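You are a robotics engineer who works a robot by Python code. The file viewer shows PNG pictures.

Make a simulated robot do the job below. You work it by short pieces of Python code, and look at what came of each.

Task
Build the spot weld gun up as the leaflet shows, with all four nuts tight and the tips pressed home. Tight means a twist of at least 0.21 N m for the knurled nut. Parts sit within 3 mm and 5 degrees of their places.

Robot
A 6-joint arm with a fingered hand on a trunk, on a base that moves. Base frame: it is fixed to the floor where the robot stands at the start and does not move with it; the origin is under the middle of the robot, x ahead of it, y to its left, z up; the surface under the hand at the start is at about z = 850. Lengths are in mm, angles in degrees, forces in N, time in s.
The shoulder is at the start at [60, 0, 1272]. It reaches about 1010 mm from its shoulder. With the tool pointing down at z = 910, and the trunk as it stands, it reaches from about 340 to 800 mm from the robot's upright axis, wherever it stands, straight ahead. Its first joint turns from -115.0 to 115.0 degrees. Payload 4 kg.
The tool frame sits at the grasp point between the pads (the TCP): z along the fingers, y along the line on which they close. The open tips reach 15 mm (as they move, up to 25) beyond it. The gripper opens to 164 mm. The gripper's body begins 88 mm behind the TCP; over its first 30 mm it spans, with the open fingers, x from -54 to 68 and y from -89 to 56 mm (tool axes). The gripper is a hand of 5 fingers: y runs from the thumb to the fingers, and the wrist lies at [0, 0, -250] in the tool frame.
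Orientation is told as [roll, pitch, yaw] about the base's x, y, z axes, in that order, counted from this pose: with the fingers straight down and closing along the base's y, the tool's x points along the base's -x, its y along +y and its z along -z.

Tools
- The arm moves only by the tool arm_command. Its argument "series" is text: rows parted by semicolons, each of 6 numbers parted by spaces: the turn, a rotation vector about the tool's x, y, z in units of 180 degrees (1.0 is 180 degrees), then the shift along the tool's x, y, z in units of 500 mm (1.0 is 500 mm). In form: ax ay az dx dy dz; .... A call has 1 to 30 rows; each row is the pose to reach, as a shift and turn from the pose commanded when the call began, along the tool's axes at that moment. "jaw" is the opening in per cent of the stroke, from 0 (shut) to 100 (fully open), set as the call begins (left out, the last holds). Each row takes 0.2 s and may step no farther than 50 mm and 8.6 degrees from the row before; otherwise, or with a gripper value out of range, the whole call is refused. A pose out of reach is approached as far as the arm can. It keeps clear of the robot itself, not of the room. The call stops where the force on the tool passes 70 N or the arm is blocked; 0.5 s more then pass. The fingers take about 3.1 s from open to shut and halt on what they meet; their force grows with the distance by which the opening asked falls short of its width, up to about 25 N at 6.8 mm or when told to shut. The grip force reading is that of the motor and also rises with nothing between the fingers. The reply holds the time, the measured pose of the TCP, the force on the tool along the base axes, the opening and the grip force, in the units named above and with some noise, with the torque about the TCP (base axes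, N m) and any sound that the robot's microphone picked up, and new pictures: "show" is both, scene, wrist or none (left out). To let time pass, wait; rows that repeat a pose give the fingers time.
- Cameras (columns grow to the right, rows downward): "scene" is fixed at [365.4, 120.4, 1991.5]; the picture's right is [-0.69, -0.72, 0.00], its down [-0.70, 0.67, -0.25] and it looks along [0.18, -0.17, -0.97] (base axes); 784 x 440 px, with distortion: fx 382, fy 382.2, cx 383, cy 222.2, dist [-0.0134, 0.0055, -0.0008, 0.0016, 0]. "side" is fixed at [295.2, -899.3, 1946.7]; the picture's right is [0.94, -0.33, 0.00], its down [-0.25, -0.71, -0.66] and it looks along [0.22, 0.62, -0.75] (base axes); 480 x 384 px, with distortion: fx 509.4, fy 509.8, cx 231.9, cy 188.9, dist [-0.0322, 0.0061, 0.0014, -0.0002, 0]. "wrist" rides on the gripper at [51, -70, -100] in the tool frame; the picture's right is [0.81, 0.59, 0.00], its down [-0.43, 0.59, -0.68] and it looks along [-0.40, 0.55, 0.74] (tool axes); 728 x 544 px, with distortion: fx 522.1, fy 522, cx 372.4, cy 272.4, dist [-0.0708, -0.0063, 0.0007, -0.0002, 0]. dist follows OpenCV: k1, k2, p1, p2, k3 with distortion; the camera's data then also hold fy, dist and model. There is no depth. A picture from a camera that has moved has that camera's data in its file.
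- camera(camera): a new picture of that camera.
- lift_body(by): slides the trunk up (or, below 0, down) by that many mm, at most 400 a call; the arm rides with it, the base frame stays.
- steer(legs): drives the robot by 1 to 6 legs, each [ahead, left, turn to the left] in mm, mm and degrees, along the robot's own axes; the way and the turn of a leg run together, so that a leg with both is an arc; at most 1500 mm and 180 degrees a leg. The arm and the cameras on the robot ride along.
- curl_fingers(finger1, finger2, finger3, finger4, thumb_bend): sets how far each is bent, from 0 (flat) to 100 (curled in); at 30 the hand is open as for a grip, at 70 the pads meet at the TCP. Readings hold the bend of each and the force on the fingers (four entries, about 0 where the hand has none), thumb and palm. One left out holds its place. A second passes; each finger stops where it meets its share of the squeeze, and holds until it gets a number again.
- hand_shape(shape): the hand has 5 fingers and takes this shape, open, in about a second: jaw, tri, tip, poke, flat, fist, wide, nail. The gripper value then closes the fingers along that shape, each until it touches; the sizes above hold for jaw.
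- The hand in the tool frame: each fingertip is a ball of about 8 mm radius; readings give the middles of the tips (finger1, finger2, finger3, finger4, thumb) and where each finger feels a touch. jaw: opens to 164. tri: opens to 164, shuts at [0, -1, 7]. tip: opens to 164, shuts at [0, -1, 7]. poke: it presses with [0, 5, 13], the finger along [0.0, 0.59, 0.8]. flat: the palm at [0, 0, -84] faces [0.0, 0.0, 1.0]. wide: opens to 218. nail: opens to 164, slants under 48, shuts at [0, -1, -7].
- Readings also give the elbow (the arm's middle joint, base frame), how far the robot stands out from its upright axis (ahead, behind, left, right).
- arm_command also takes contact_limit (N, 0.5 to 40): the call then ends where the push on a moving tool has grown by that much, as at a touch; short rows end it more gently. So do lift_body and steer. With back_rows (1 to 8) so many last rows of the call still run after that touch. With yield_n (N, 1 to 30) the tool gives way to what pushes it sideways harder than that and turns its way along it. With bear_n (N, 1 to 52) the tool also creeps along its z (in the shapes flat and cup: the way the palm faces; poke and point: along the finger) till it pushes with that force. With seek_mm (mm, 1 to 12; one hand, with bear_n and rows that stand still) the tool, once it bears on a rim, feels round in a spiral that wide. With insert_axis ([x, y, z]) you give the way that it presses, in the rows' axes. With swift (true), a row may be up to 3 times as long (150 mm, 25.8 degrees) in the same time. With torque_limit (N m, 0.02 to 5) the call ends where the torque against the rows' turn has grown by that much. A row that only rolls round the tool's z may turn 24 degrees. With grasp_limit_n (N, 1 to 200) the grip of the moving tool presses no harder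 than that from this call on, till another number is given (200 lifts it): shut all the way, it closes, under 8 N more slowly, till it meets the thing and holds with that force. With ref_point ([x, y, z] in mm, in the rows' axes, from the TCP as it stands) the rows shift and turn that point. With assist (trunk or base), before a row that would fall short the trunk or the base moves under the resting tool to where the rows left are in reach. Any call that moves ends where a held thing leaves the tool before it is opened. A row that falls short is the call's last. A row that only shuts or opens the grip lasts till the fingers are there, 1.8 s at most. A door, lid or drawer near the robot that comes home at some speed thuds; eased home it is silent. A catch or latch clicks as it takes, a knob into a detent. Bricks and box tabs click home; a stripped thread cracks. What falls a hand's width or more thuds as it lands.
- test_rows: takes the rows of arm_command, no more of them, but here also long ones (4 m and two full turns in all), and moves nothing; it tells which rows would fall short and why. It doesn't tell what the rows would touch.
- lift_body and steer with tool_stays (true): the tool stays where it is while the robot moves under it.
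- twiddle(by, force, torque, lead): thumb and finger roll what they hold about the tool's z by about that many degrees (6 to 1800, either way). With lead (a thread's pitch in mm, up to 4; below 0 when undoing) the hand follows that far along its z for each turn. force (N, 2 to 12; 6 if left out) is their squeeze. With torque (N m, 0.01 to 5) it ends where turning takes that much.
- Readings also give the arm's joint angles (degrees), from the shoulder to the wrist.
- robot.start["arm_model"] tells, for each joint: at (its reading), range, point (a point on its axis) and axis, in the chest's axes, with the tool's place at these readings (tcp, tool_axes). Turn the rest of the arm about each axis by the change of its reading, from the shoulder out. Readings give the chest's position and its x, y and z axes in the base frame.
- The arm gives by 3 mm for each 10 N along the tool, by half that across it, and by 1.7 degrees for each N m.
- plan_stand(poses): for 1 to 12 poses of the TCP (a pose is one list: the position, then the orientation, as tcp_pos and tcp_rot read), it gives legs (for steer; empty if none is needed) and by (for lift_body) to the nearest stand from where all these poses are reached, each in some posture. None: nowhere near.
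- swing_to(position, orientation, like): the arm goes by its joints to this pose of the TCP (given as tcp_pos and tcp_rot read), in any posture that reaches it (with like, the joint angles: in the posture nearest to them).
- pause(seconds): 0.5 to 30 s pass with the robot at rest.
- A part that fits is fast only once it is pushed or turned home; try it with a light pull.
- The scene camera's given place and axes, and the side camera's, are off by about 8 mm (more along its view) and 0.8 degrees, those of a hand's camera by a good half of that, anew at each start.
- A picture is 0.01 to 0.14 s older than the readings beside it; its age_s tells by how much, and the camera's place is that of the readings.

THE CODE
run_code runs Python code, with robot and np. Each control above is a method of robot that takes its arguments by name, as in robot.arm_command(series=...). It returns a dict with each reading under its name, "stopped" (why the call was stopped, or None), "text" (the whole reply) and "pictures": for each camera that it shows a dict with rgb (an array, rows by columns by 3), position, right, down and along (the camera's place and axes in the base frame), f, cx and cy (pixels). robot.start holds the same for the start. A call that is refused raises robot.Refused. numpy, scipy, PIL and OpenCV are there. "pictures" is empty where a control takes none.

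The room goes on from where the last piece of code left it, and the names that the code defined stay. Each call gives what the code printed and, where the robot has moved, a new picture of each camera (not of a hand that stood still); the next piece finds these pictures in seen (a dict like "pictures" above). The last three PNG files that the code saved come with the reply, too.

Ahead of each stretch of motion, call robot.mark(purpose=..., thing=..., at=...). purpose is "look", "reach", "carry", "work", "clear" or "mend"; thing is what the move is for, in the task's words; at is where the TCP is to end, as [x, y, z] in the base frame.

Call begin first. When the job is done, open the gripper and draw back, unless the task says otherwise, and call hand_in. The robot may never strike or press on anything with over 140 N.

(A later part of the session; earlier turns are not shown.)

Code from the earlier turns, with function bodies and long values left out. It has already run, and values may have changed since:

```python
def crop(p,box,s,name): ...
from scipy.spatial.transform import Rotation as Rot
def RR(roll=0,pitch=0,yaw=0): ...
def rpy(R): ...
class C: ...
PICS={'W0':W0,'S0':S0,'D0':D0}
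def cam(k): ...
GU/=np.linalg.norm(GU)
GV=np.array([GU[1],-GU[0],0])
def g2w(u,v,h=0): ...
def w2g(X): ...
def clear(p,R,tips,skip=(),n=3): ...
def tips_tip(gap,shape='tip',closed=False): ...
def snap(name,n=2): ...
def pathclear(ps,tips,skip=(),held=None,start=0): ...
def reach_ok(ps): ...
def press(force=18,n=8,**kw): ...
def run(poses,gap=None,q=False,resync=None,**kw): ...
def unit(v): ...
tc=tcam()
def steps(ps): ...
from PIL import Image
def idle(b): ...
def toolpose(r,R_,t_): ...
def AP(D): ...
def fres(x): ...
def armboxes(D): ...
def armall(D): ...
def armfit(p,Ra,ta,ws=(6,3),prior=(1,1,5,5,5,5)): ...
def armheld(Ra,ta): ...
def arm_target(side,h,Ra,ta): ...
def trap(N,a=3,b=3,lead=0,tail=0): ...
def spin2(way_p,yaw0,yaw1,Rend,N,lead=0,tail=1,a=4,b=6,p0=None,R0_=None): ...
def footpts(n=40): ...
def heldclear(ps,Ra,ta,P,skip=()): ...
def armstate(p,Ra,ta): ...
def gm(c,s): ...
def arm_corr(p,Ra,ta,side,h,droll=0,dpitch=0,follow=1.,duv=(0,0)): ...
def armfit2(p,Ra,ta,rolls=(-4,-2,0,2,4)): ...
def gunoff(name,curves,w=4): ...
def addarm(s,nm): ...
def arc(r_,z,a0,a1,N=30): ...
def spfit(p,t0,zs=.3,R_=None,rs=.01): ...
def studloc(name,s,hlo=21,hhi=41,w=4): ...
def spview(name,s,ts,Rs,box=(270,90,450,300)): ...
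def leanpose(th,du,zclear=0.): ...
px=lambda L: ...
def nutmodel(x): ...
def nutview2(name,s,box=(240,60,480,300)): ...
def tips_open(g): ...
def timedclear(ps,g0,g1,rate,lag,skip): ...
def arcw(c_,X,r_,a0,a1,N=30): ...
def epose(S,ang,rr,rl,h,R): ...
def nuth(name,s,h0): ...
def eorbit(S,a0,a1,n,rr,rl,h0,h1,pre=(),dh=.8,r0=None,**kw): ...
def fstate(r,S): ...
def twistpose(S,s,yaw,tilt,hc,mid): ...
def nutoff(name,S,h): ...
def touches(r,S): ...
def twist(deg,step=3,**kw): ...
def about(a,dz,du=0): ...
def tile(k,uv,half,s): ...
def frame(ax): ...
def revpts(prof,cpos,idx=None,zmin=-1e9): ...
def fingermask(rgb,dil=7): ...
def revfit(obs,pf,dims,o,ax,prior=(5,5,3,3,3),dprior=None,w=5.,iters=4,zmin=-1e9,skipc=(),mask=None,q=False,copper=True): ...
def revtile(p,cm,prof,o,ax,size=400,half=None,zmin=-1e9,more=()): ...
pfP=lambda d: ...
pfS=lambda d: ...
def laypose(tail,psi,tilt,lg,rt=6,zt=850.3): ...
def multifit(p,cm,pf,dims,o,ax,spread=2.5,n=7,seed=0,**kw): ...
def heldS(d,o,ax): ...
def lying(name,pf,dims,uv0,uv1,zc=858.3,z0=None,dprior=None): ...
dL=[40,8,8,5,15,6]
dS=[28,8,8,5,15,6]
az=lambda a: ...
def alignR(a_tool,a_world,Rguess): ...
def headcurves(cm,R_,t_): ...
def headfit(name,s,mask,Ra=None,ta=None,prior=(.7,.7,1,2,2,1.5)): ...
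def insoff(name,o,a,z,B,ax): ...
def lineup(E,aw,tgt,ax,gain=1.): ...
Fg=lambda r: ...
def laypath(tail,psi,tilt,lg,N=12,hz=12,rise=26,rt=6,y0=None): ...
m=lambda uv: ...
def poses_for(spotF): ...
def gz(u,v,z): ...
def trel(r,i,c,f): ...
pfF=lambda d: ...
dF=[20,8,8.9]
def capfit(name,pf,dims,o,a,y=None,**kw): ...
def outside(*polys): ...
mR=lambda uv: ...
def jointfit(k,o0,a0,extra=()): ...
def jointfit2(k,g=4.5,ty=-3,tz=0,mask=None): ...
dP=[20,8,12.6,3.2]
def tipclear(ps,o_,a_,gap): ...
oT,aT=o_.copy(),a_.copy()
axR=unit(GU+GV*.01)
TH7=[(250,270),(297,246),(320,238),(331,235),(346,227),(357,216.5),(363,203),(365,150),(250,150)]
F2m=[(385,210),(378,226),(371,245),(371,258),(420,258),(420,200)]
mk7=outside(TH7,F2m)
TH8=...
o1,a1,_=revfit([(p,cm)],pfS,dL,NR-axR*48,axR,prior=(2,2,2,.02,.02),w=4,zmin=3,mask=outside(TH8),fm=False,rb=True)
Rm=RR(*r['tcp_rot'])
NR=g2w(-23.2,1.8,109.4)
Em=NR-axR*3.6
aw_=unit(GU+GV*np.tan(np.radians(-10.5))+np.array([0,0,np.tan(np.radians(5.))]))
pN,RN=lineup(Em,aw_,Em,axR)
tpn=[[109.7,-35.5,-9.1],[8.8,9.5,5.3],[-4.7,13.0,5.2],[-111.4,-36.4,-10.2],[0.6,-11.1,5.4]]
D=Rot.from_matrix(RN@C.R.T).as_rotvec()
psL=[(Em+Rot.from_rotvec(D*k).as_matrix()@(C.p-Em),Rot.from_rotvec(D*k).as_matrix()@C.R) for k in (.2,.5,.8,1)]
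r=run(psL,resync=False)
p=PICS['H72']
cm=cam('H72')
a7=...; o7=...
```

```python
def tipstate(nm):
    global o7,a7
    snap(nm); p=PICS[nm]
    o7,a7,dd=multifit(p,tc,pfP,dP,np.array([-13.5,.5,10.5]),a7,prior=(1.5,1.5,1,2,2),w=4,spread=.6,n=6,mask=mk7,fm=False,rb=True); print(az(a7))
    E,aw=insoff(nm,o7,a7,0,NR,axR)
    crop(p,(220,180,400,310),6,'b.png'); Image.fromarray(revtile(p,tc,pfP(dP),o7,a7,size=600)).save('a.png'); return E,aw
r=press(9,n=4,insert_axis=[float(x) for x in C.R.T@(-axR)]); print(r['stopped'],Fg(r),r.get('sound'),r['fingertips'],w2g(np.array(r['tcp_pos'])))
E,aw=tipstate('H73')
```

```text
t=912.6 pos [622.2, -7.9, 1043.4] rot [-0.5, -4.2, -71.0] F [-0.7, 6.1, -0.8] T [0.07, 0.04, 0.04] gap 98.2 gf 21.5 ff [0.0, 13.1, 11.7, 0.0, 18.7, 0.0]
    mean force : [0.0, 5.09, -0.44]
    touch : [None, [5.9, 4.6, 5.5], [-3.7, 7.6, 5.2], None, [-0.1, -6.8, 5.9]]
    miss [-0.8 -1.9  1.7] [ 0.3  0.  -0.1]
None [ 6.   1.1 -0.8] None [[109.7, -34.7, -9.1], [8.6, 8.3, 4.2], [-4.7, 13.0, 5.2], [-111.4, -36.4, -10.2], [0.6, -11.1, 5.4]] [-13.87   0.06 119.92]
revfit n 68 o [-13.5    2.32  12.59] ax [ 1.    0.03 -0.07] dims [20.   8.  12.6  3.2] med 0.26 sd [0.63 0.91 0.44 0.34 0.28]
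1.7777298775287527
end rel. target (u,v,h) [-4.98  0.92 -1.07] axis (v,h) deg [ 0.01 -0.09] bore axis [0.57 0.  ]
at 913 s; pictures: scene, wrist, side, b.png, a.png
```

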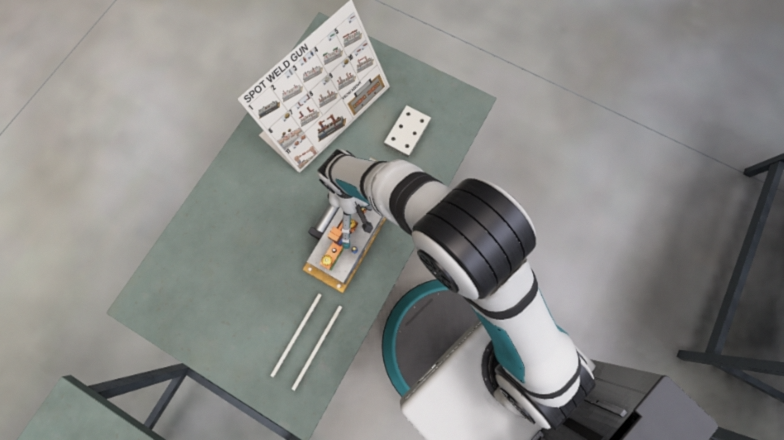

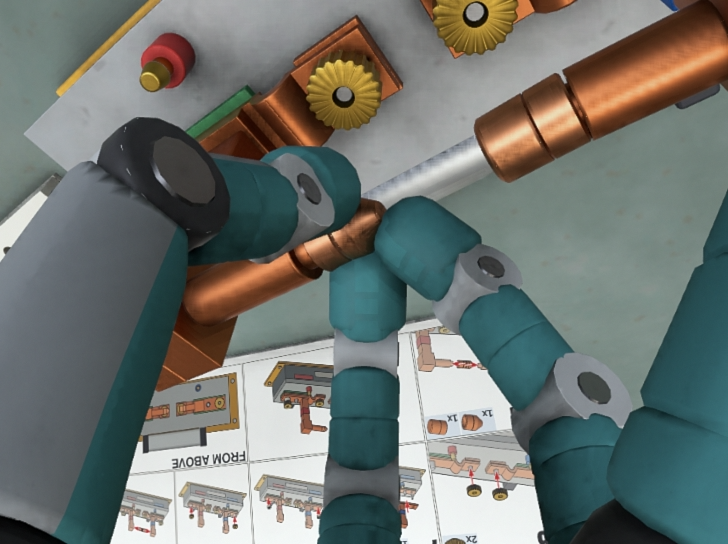

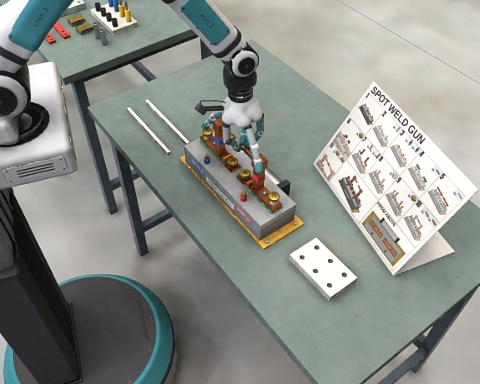

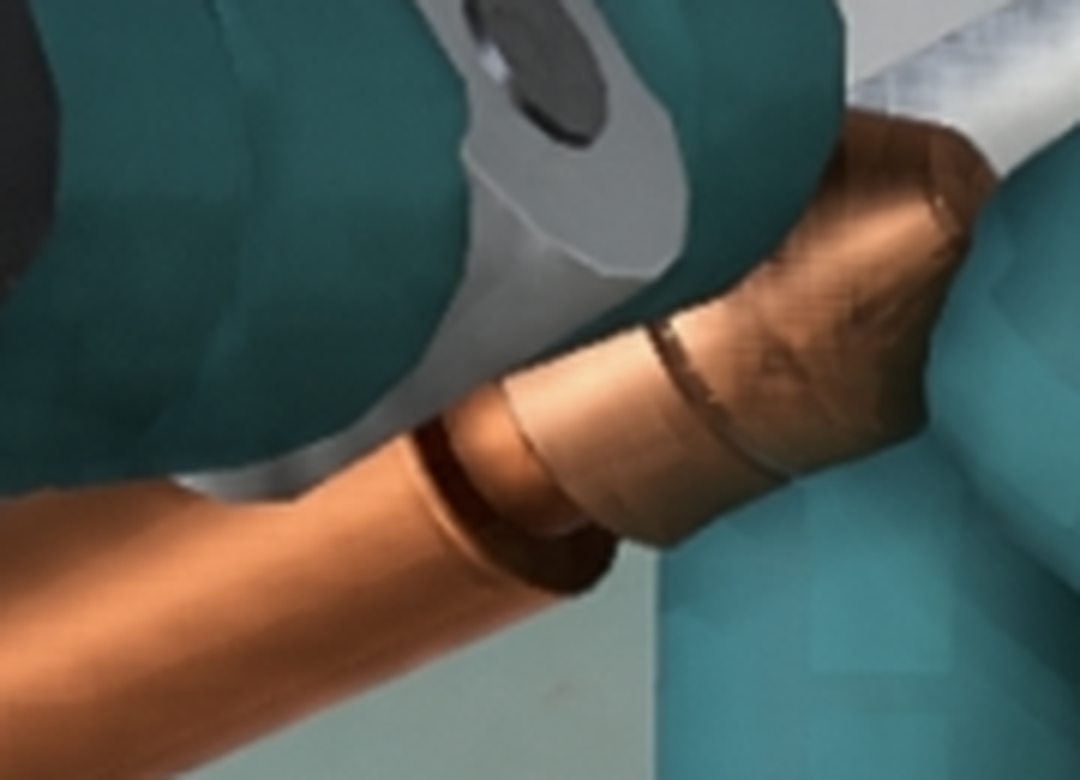

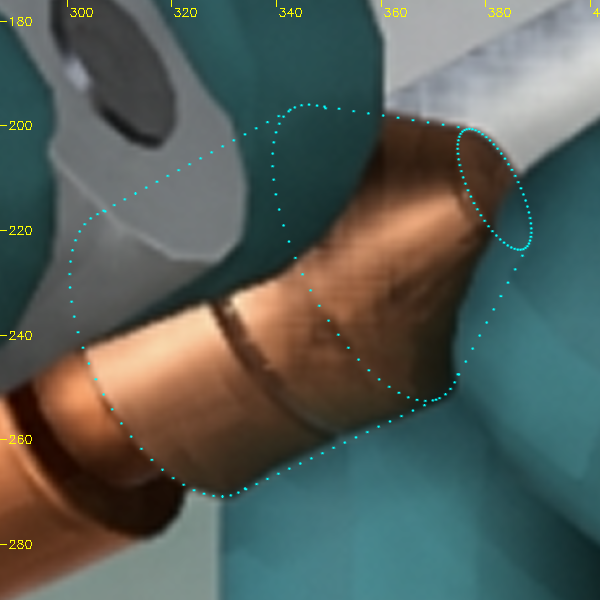

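```python
r=press(18,n=8,insert_axis=[float(x) for x in C.R.T@(-axR)]); print(r['stopped'],Fg(r),r.get('sound'),r['fingertips'],w2g(np.array(r['tcp_pos'])))
print([l for l in r['text'].split('\n') if 'sound' in l or 'heard' in l or 'snap' in l or 'click' in l])
E,aw=tipstate('H74')
```

```text
t=914.5 pos [624.8, -12.7, 1042.7] rot [-0.6, -4.0, -71.0] F [-3.8, 16.6, -0.7] T [0.13, 0.02, -0.03] gap 98.2 gf 22.5 ff [0.0, 14.3, 11.3, 0.1, 19.5, 0.1]
    mean force : [-2.15, 10.59, -0.3]
    touch : [None, [7.0, 4.8, 5.9], [-3.0, 7.5, 5.1], None, [0.0, -6.7, 5.9]]
    heard : snap
    miss [ 1.1 -4.3  1. ] [ 0.4  0.2 -0.1]
None [17.   1.3 -0.7] None [[109.7, -34.7, -9.1], [10.3, 8.5, 4.5], [-4.4, 12.4, 4.5], [-111.4, -36.4, -10.2], [0.6, -11.1, 5.4]] [-19.23   1.13 119.22]
['heard: snap']
revfit n 58 o [-11.69   2.16  11.94] ax [ 1.   -0.   -0.08] dims [20.   8.  12.6  3.2] med 0.28 sd [0.81 1.09 0.43 0.36 0.3 ]
-0.13703505692709875
end rel. target (u,v,h) [-8.45  1.75 -1.3 ] axis (v,h) deg [-1.88  0.59] bore axis [0.57 0.  ]
at 914 s; pictures: scene, wrist, side, b.png, a.png
```

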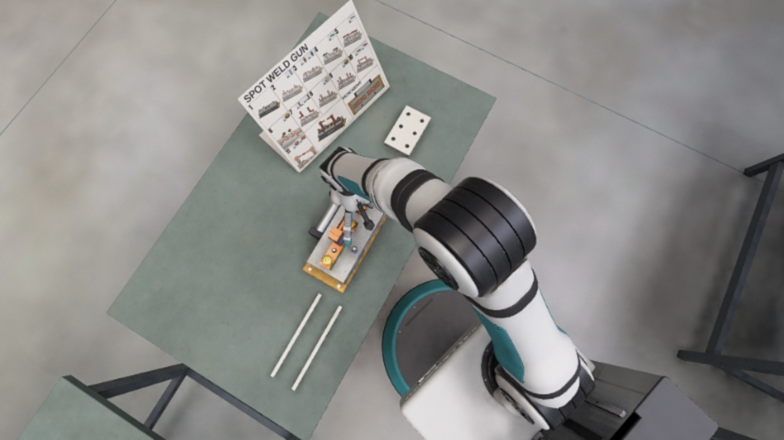

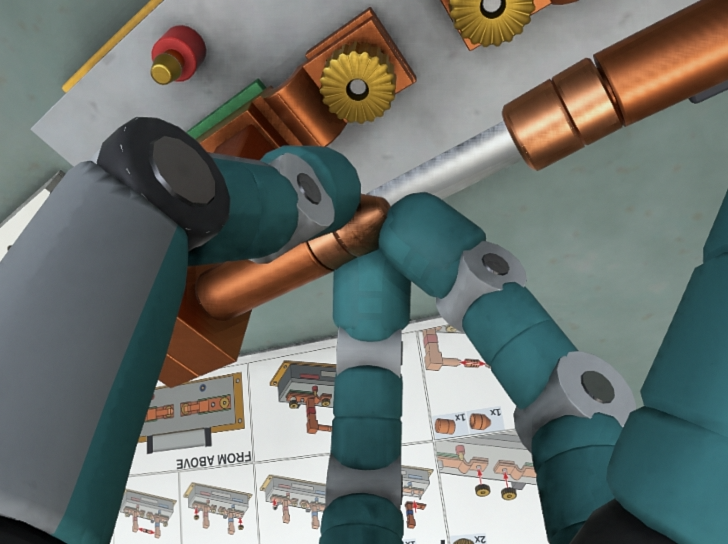

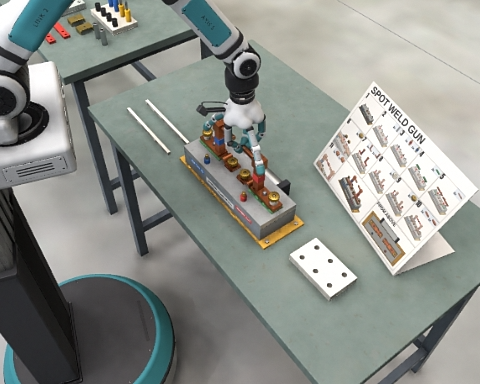

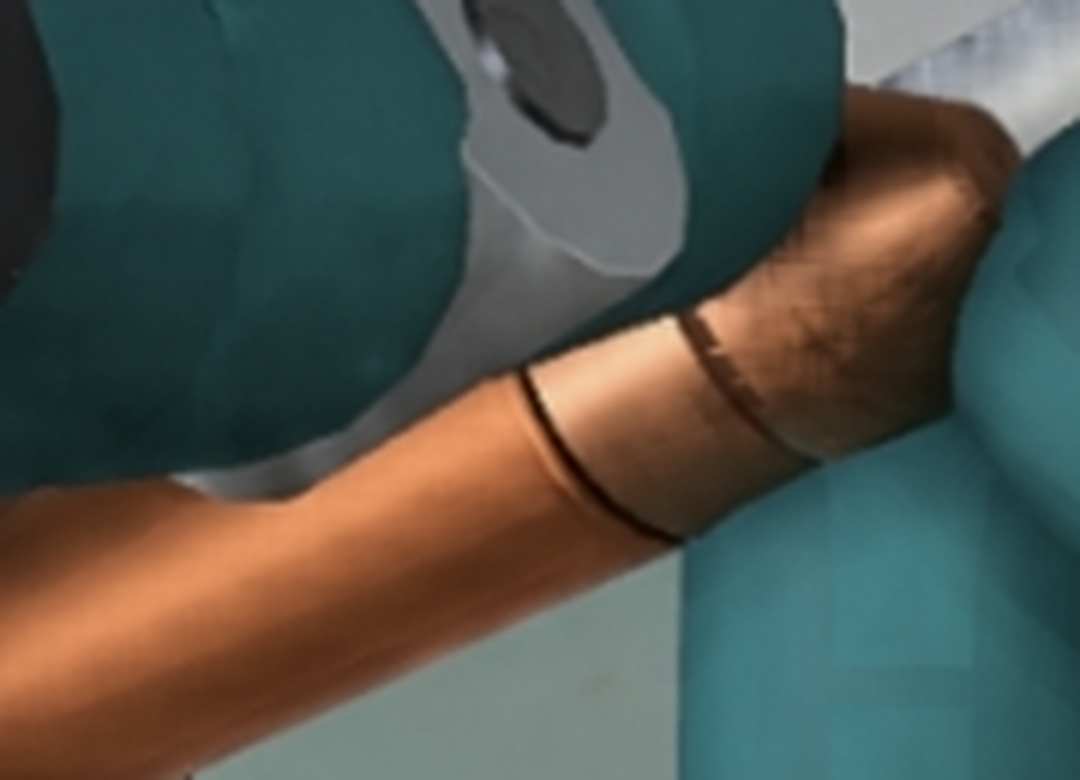

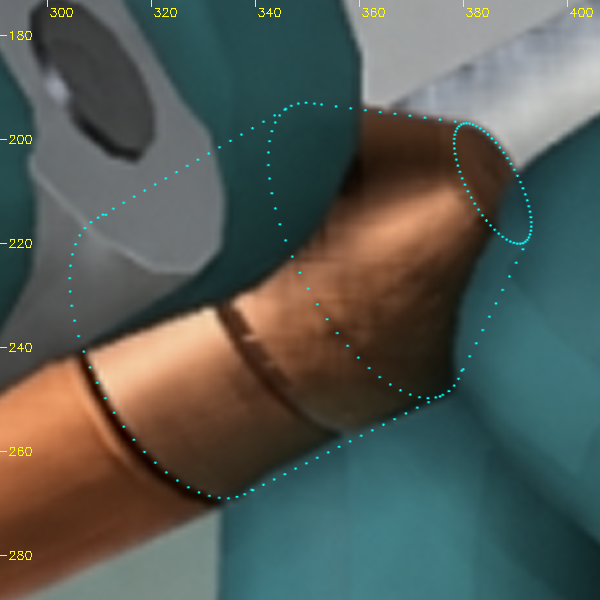

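```python
C.p=np.array(r['tcp_pos'],float); P0=C.p.copy()
ps=[(P0+axR*s,C.R) for s in (2.5,5.5,8,9.5,9.5,9.5)]
r=run(ps,resync=False); print(r['stopped'],Fg(r),r['fingertips'],w2g(np.array(r['tcp_pos'])))
snap('H75'); crop(PICS['H75'],(220,180,400,310),6,'b.png')
```

```text
t=915.8 pos [623.1, -11.3, 1042.2] rot [-0.5, -4.3, -70.9] F [2.1, -2.6, -0.6] T [0.02, -0.03, 0.0] gap 98.2 gf 20.9 ff [0.0, 10.1, 13.4, 0.0, 18.8, 0.1]
    mean force : [2.15, -1.65, -0.77]
    touch : [None, [5.1, 5.2, 6.9], [-4.4, 7.4, 6.8], None, [-0.3, -7.1, 6.7]]
    miss [ 1.  -7.7 -0.5] [ 0.2 -0.  -0. ]
None [-3.1  1.2 -0.6] [[109.7, -34.7, -9.1], [8.1, 8.8, 4.9], [-4.9, 12.9, 4.7], [-111.4, -36.4, -10.2], [0.6, -11.1, 5.4]] [-17.39  -0.08 118.72]
at 916 s; pictures: scene, wrist, side, b.png
```

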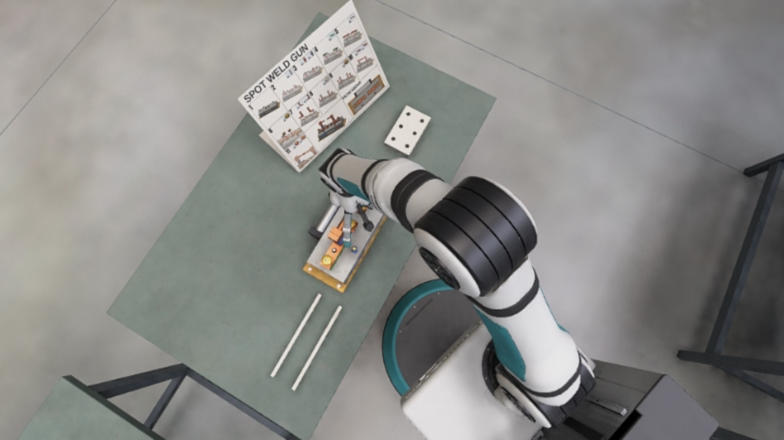

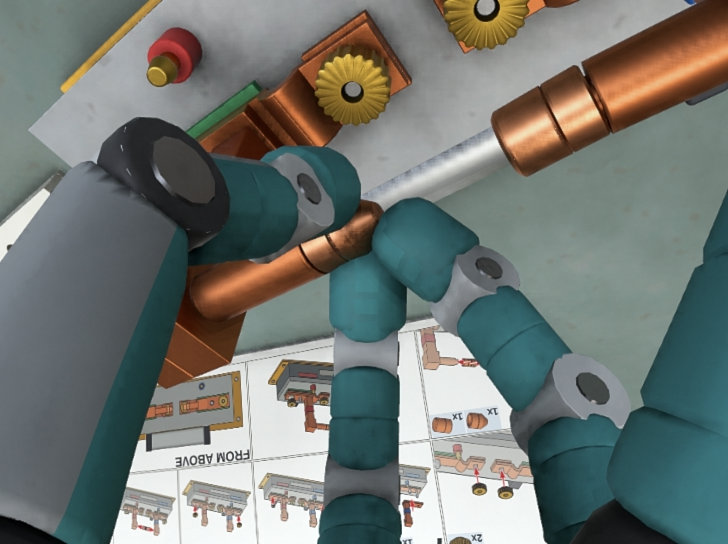

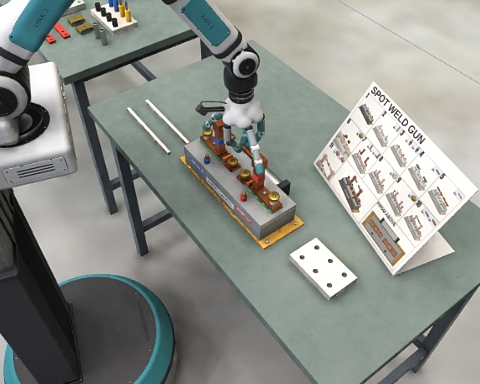

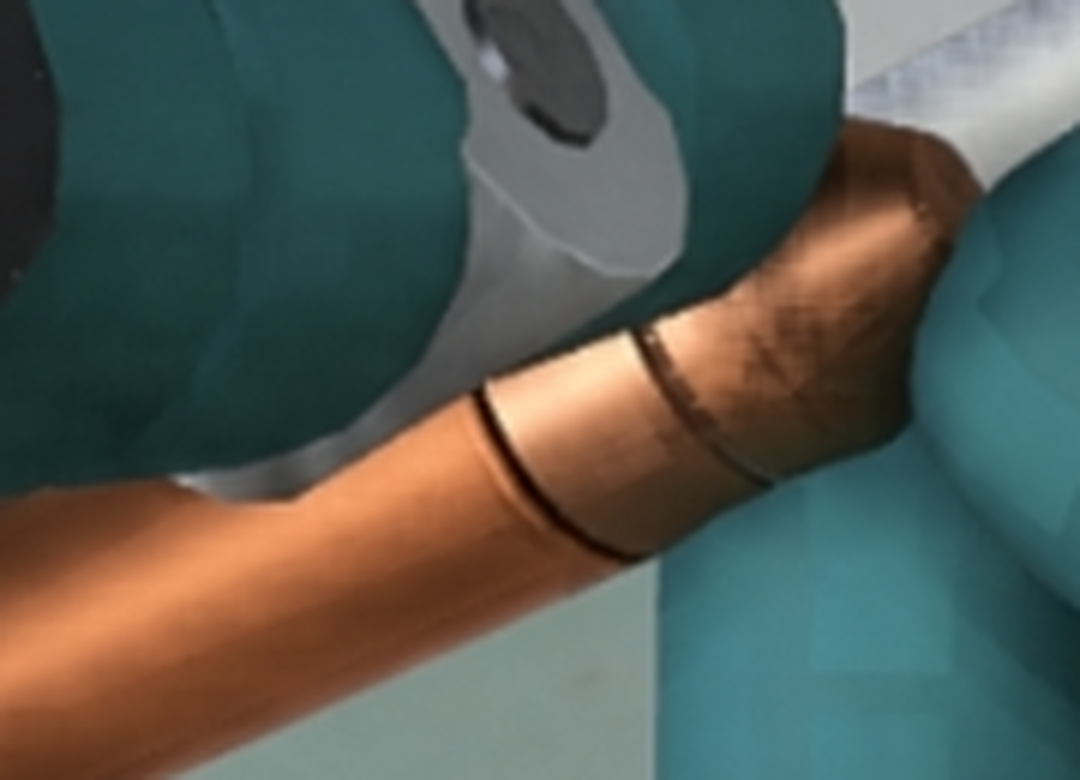

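```python
C.p=np.array(r['tcp_pos'],float); P0=C.p.copy()
psA=[(P0-axR*1.2,C.R),(P0-axR*1.2,C.R),(P0-axR*1.2+[0,0,7],C.R),(P0+[0,0,22],C.R)]
print(pathclear(psA,tips_tip(34),('shR','tipP')))
fin=g2w(10,-95,285); Rf=RR(0,0,-38)
psB=spin2([psA[-1][0]+[0,0,45],g2w(-5,-30,250),fin],-70.9,-38,Rf,12,lead=2,tail=1,a=2,b=5,p0=psA[-1][0],R0_=C.R)
print(steps(psA+psB),fin); reach_ok(psA+psB)
for i,(pp,Rr) in enumerate(psB[:6]):
    print(i,clear(pp,Rr,tips_tip(min(164,34+12*(i+2))),('tipP',),1))
```

```text
[(15.7, 'Lhead', 'f1.2', 0), (17.6, 'capL', 'f2.2', 0)]
(np.float64(21.0), np.float64(4.9)) [ 524.33  -13.21 1208.48]
0 [(24.2, 'shR', 'f3.2')]
1 [(37.6, 'capL', 'f2.2')]
2 [(53.3, 'capL', 'f2.2')]
3 [(69.8, 'capL', 'f2.2')]
4 [(85.5, 'Lhead', 'f2.2')]
5 [(98.3, 'Lhead', 'f2.2')]
at 916 s; pictures: scene, wrist, side
```

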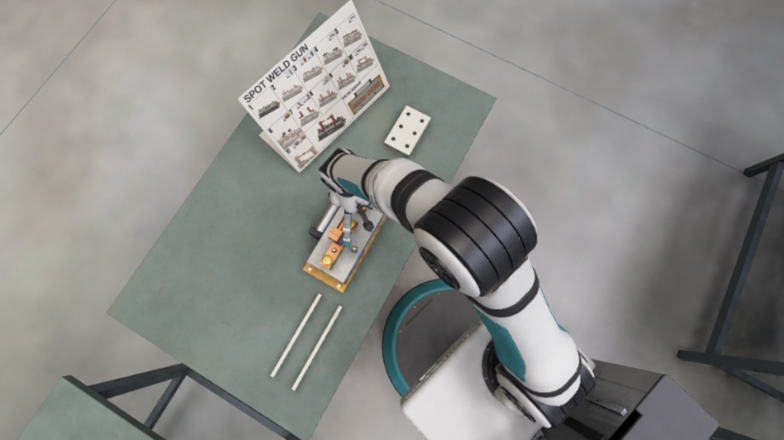

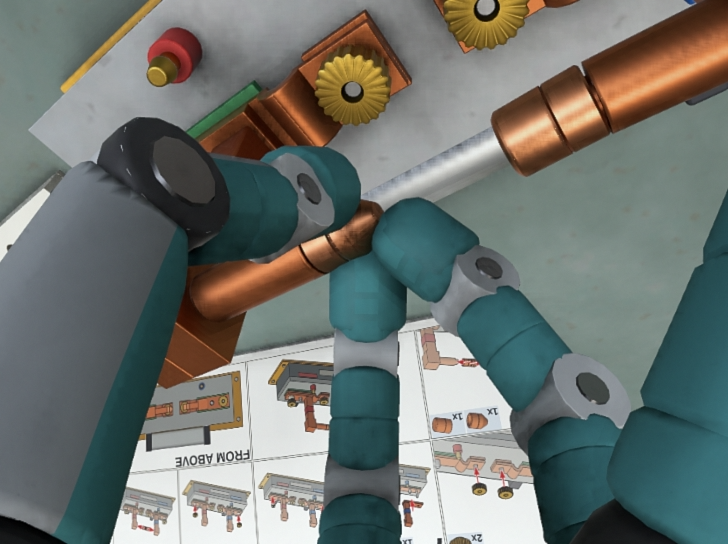

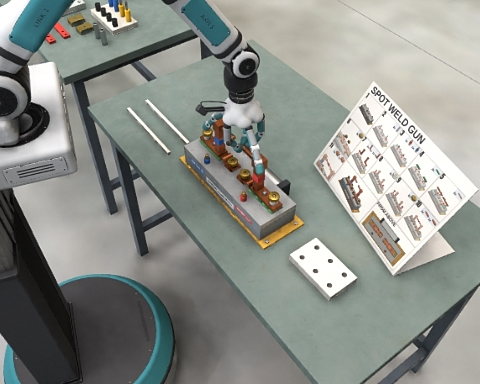

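```python
robot.mark(purpose="clear",thing="pointed tip",at=[float(x) for x in fin])
r=run(psA,gap=34,resync=False); print(r['stopped'],r['bend'])
if not r['stopped']:
    snap('H76')
    r=run(psB,gap=163.5); print(r['stopped'],r['finger_gap'])
    snap('H77')
    Image.fromarray(PICS['H76']['rgb']).save('a.png')
    im=Image.fromarray(PICS['H77']['rgb']).rotate(180); im.resize((1456,1088),Image.LANCZOS).save('b.png')
```

```text
t=917.1 pos [622.5, -9.2, 1064.2] rot [-0.5, -4.3, -71.0] F [-0.5, -0.2, 0.2] T [-0.03, 0.02, 0.02] gap 33.2 gf 0.1 ff [0.1, 0.1, 0.0, 0.0, 0.0, 0.0]
    miss [-0.6  2.1  0. ] [ 0.2 -0.  -0.1]
None [9.0, 63.0, 63.0, 0.0, 62.0]
t=919.8 pos [523.7, -13.0, 1210.0] rot [0.0, 0.1, -38.1] F [-0.4, -0.1, -0.3] T [0.01, -0.02, 0.02] gap 163.7 gf 0.0 ff [0.1, 0.1, 0.1, 0.0, 0.0, 0.0]
    miss [-0.6  0.2  1.5] [ 0.1  0.1 -0.1]
None 163.7
at 920 s; pictures: scene, wrist, side, a.png, b.png
```

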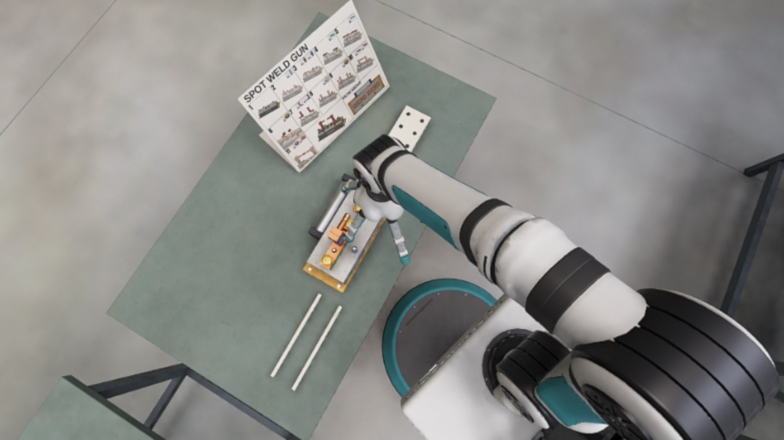

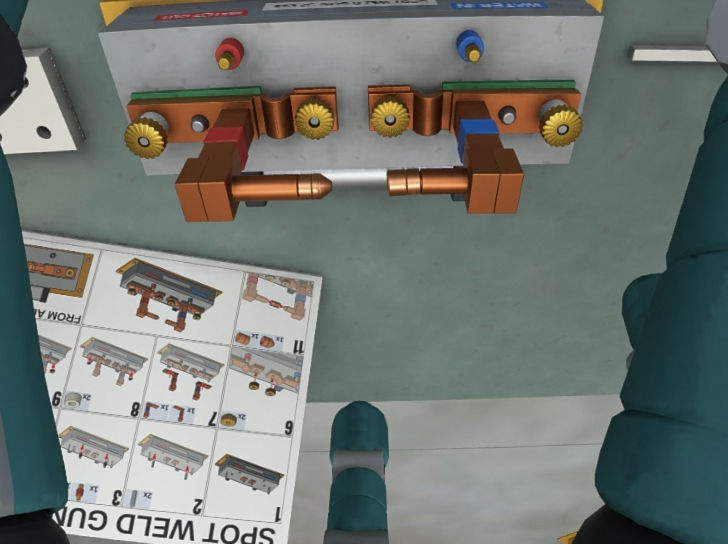

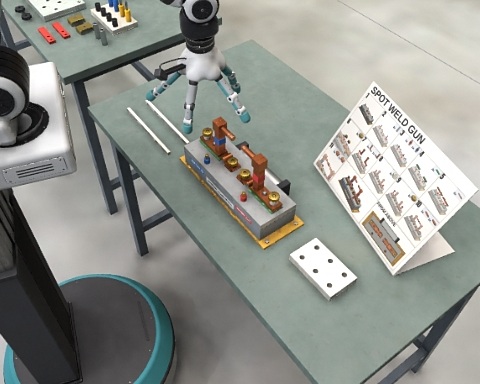

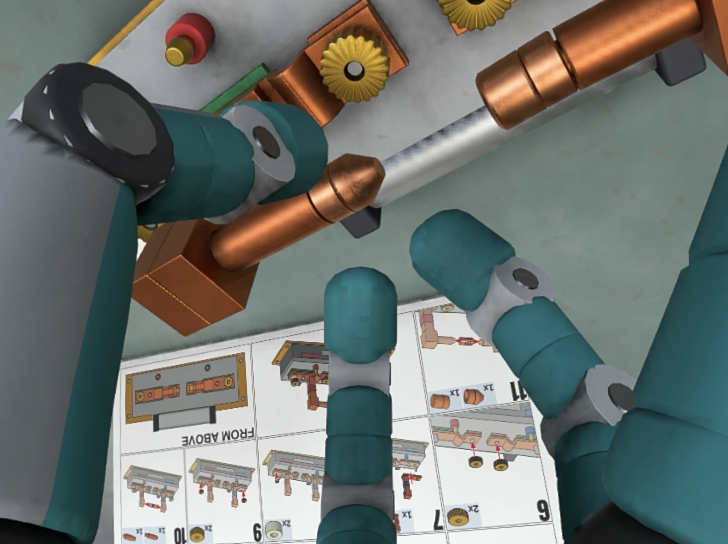

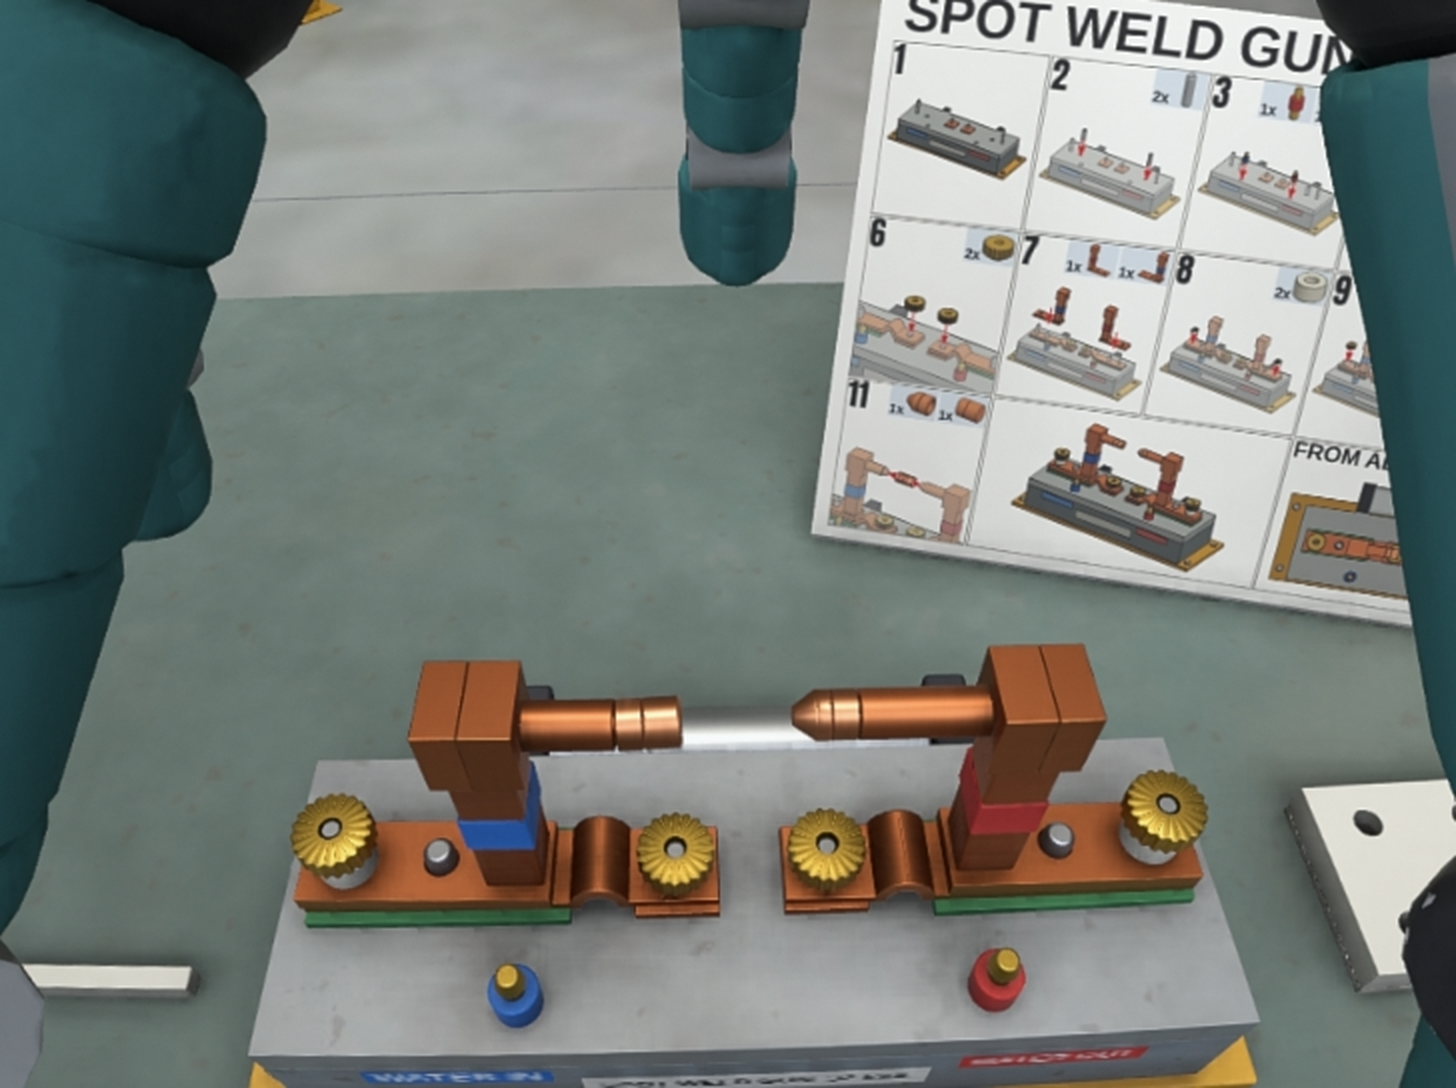

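```python
def ncomp(cm,o,a,ref):
    ry=unit(o+a*10-np.array(cm['position'])); rp_=unit(ry-ref*(ry@ref)); nn=np.cross(ref,rp_); return nn,np.degrees(a@nn)
A=[];b=[]
for k in ['H61','H68','H69','H70','H72','H74','H76','H77']:
    p=PICS[k]; cm=cam(k)
    try:
        o_,a_,_=multifit(p,cm,pfF,dF,g2w(43,.6,109.2),-GU,prior=(3,3,3,.1,.1),w=4,spread=1,n=4)
        nn,ang=ncomp(cm,o_,a_,-GU); A.append([nn@GV,nn[2]]); b.append(ang)
        print('  ',k,'mouth',np.round(w2g(o_),1),'tilt v,h',np.degrees([a_@GV,a_[2]]).round(1),'n',np.round(A[-1],2),round(ang,1))
    except Exception as ex: print(k,ex)
print('flat tip tilt (v,h) from well-seen parts',np.linalg.lstsq(np.array(A),np.array(b),rcond=None)[0])
for k in ['H76','H77']:
    p=PICS[k]; cm=cam(k)
    o_,a_,_=multifit(p,cm,pfP,dP,g2w(-31,1.5,109.6),GU,prior=(3,3,3,.1,.1),w=4,spread=1,n=4)
    nn,ang=ncomp(cm,o_,a_,GU); print('  ',k,'pointed mouth',np.round(w2g(o_),1),'tilt',np.degrees([a_@GV,a_[2]]).round(1),round(ang,1))
im=Image.fromarray(PICS['H77']['rgb']).rotate(180)
im.crop((195,310,565,400)).resize((1480,360),Image.LANCZOS).save('a.png')
Image.fromarray(PICS['H69']['rgb']).rotate(180).crop((410,70,570,190)).resize((1120,840),Image.LANCZOS).save('b.png')
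crop(PICS['H70'],(460,50,728,220),5,'c.png')
```

```text
revfit n 212 o [ 605.36   46.41 1032.71] ax [ 0.33 -0.94  0.02] dims [20.   8.   8.9] med 0.31 sd [0.3  0.45 0.19 0.07 0.09]
   H61 mouth [ 43.    0.  109.2] tilt v,h [2.3 1. ] n [0.94 0.35] 2.5
revfit n 199 o [ 605.54   47.53 1032.68] ax [ 0.34 -0.94 -0.01] dims [20.   8.   8.9] med 0.38 sd [0.51 0.76 0.24 0.12 0.07]
   H68 mouth [ 44.    0.5 109.2] tilt v,h [ 2.9 -0.8] n [0.87 0.5 ] 2.1
revfit n 197 o [ 604.47   45.9  1033.09] ax [ 0.34 -0.94 -0.01] dims [20.   8.   8.9] med 0.31 sd [0.42 0.59 0.16 0.09 0.06]
   H69 mouth [ 42.8  -1.  109.6] tilt v,h [ 2.7 -0.6] n [0.82 0.57] 1.9
revfit n 232 o [ 604.88   45.4  1032.82] ax [ 0.33 -0.94  0.02] dims [20.   8.   8.9] med 0.32 sd [0.3  0.34 0.17 0.1  0.03]
   H70 mouth [ 42.2  -0.7 109.3] tilt v,h [1.8 1. ] n [0.83 0.55] 2.1
revfit n 224 o [ 604.83   47.09 1033.23] ax [ 0.34 -0.94  0.  ] dims [20.   8.   8.9] med 0.32 sd [0.34 0.38 0.19 0.12 0.04]
   H72 mouth [ 43.8  -0.3 109.7] tilt v,h [2.8 0.2] n [0.85 0.52] 2.5
revfit n 199 o [ 605.02   47.31 1034.13] ax [ 0.34 -0.94 -0.  ] dims [20.   8.   8.9] med 0.28 sd [0.37 0.54 0.17 0.09 0.05]
   H74 mouth [ 43.9  -0.  110.6] tilt v,h [ 2.8 -0.1] n [0.86 0.52] 2.3
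revfit n 202 o [ 604.25   46.75 1033.27] ax [ 0.35 -0.94 -0.  ] dims [20.   8.   8.9] med 0.27 sd [0.38 0.64 0.27 0.13 0.07]
   H76 mouth [ 43.6  -0.9 109.8] tilt v,h [ 3.1 -0.1] n [0.89 0.45] 2.7
revfit n 205 o [ 607.61   47.09 1029.44] ax [ 0.33 -0.94  0.03] dims [20.   8.   8.9] med 0.41 sd [0.98 1.23 0.35 0.1  0.13]
   H77 mouth [ 43.    2.4 106. ] tilt v,h [2.2 1.7] n [0.84 0.54] 2.7
flat tip tilt (v,h) from well-seen parts [ 2.88 -0.24]
revfit n 153 o [ 627.38  -23.22 1034.53] ax [-0.3   0.95  0.  ] dims [20.   8.  12.6  3.2] med 0.29 sd [0.45 0.69 0.21 0.09 0.08]
   H76 pointed mouth [-30.    0.5 111. ] tilt [-0.2  0. ] 0.2
revfit n 141 o [ 630.53  -23.83 1031.28] ax [-0.25  0.96 -0.1 ] dims [20.   8.  12.6  3.2] med 0.25 sd [1.09 1.54 0.32 0.1  0.08]
   H77 pointed mouth [-31.6   3.3 107.8] tilt [ 2.4 -5.6] 1.0
at 920 s; pictures: a.png, b.png, c.png
```

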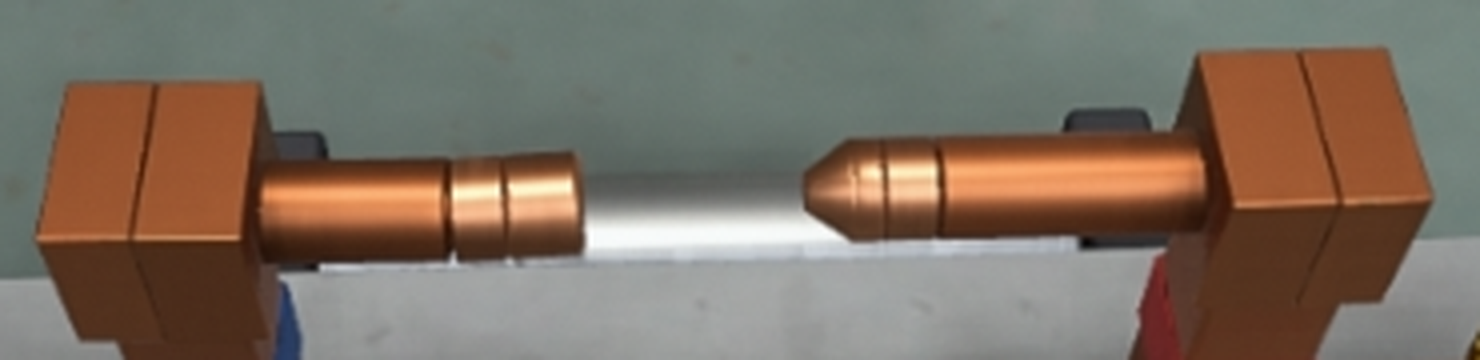

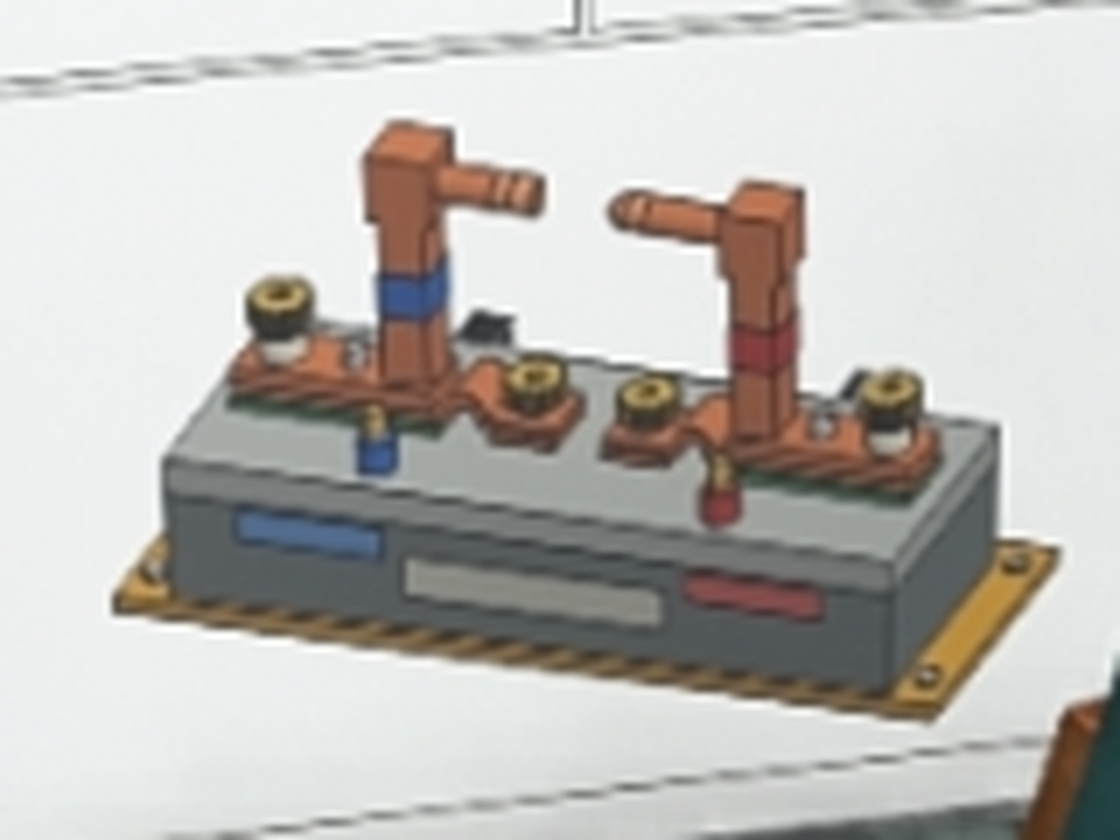

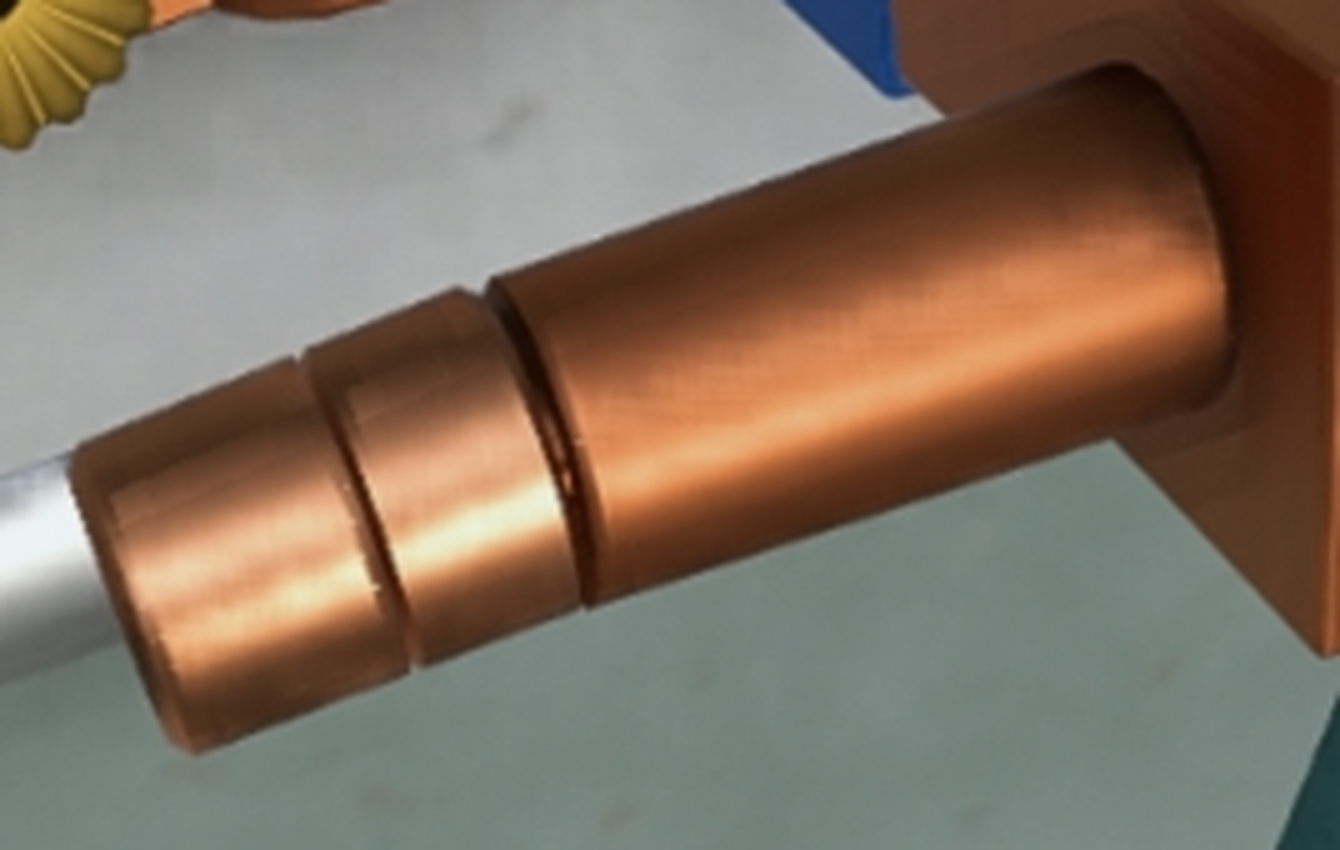

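```python
print(dS)
Ls=dS[0]
pfC=lambda d:[(0,8),(d[0]-.8,8),(d[0],7.2)]
A=[];b=[];tl=[]
for k in ['H61','H68','H69','H70','H72','H76','H77']:
    p=PICS[k]; cm=cam(k)
    try:
        o_,a_,_=multifit(p,cm,pfC,[Ls],g2w(43.5+Ls,0,109.4),-GU,prior=(3,3,3,.1,.1),w=3,spread=.7,n=4)
        nn,ang=ncomp(cm,o_,a_,-GU); A.append([nn@GV,nn[2]]); b.append(ang)
        print('  ',k,'base',np.round(w2g(o_),1),'end',np.round(w2g(o_+a_*Ls),1),'tilt v,h',np.degrees([a_@GV,a_[2]]).round(1),'n',np.round(A[-1],2),round(ang,1))
        tl.append(revtile(p,cm,pfC([Ls]),o_,a_,size=380))
    except Exception as ex: print(k,ex)
print(np.linalg.lstsq(np.array(A),np.array(b),rcond=None)[0])
tl=(tl+[tl[0]*0]*8)[:8]; Image.fromarray(np.vstack([np.hstack(tl[:4]),np.hstack(tl[4:])])).save('a.png')
```

```text
[28, 8, 8, 5, 15, 6]
revfit n 173 o [ 597.85   72.68 1032.51] ax [ 0.27 -0.96  0.05] dims [28.] med 0.49 sd [0.31 0.66 0.26 0.09 0.08]
   H61 base [ 70.3   0.6 109. ] end [ 42.3  -0.2 110.4] tilt v,h [-1.7  2.8] n [0.94 0.35] -0.6
revfit n 201 o [ 597.06   74.34 1034.09] ax [ 0.33 -0.94 -0.09] dims [28.] med 0.42 sd [0.28 0.44 0.22 0.09 0.04]
   H68 base [ 72.1   0.4 110.6] end [ 44.2   1.3 108.2] tilt v,h [ 1.9 -4.9] n [0.87 0.5 ] -0.8
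revfit n 195 o [ 596.66   73.56 1032.9 ] ax [ 0.31 -0.95 -0.04] dims [28.] med 0.5 sd [0.3  0.39 0.16 0.09 0.05]
   H69 base [ 71.5  -0.2 109.4] end [ 43.5   0.2 108.2] tilt v,h [ 0.9 -2.6] n [0.82 0.57] -0.7
revfit n 194 o [ 597.27   73.95 1032.01] ax [ 0.31 -0.95 -0.05] dims [28.] med 0.49 sd [0.41 0.66 0.17 0.09 0.09]
   H70 base [ 71.7   0.5 108.5] end [ 43.7   0.9 107. ] tilt v,h [ 1. -3.] n [0.83 0.55] -0.9
revfit n 178 o [ 597.45   73.72 1032.88] ax [ 0.28 -0.96  0.  ] dims [28.] med 0.3 sd [0.26 0.41 0.21 0.1  0.04]
   H72 base [ 71.4   0.6 109.4] end [ 43.4   0.1 109.5] tilt v,h [-0.9  0.2] n [0.85 0.52] -0.6
revfit n 153 o [ 596.13   73.17 1033.98] ax [ 0.3  -0.95 -0.01] dims [28.] med 0.46 sd [0.3  0.45 0.24 0.1  0.04]
   H76 base [ 71.3  -0.9 110.5] end [ 43.3  -0.7 110.1] tilt v,h [ 0.3 -0.7] n [0.89 0.45] -0.1
revfit n 194 o [ 598.74   73.89 1031.11] ax [ 0.32 -0.94 -0.07] dims [28.] med 0.24 sd [0.67 0.83 0.34 0.11 0.07]
   H77 base [ 71.2   1.8 107.6] end [ 43.3   2.6 105.6] tilt v,h [ 1.5 -4.1] n [0.84 0.54] -0.9
[ 0.11 -1.53]
at 920 s; pictures: a.png
```

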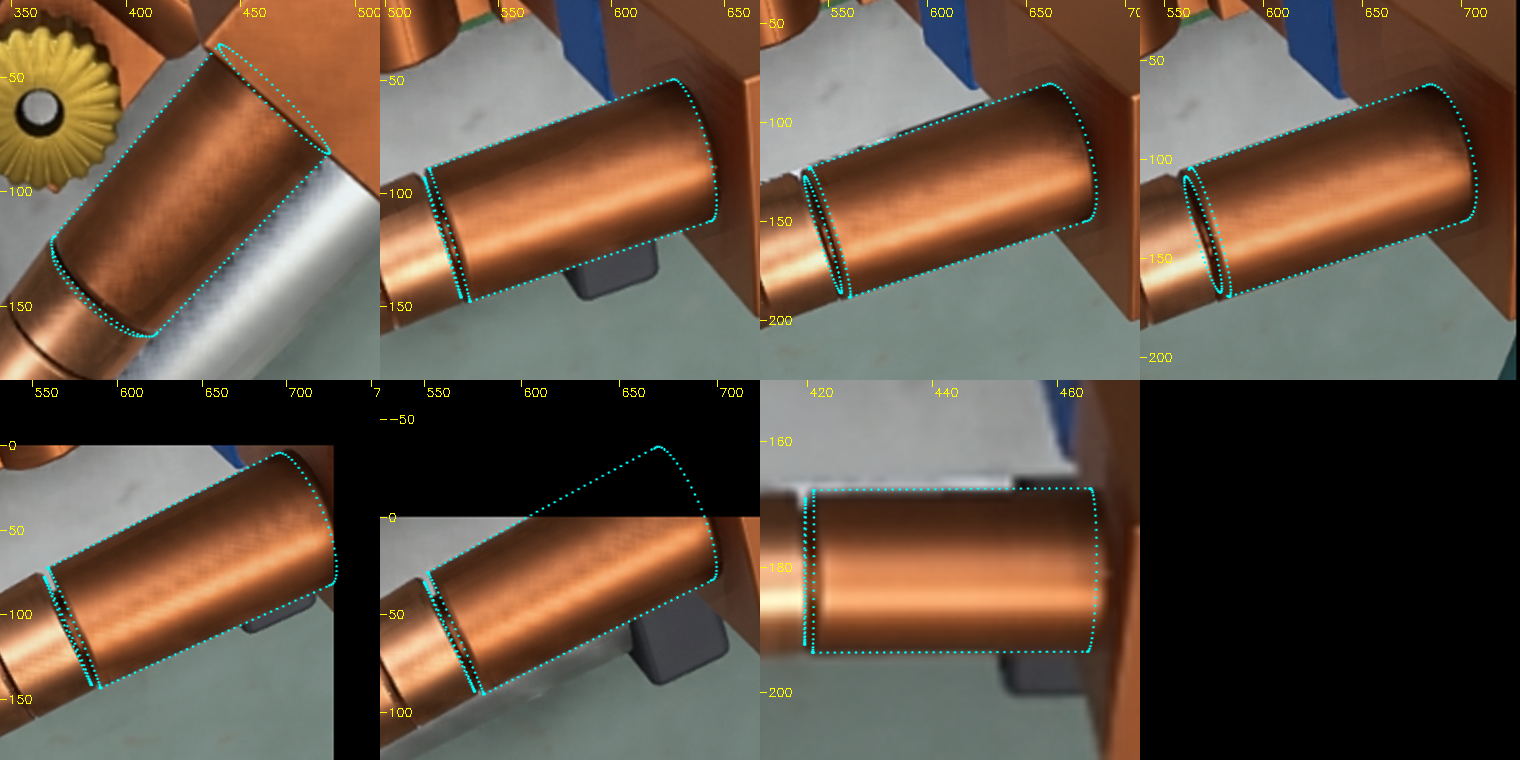

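```python
s0=robot.start['pictures']; 
n1=robot.camera(camera='scene')['pictures']['scene']['rgb']; n2=robot.camera(camera='side')['pictures']['side']['rgb']
a_=np.hstack([s0['scene']['rgb'][:, 90:520],n1[:, 90:520]])
Image.fromarray(a_).resize((a_.shape[1]*7//4,a_.shape[0]*7//4),Image.LANCZOS).save('a.png')
b_=np.hstack([s0['side']['rgb'],n2]); Image.fromarray(b_).resize((b_.shape[1]*3//2,b_.shape[0]*3//2),Image.LANCZOS).save('b.png')
```

```text
at 920 s; pictures: a.png, b.png
```

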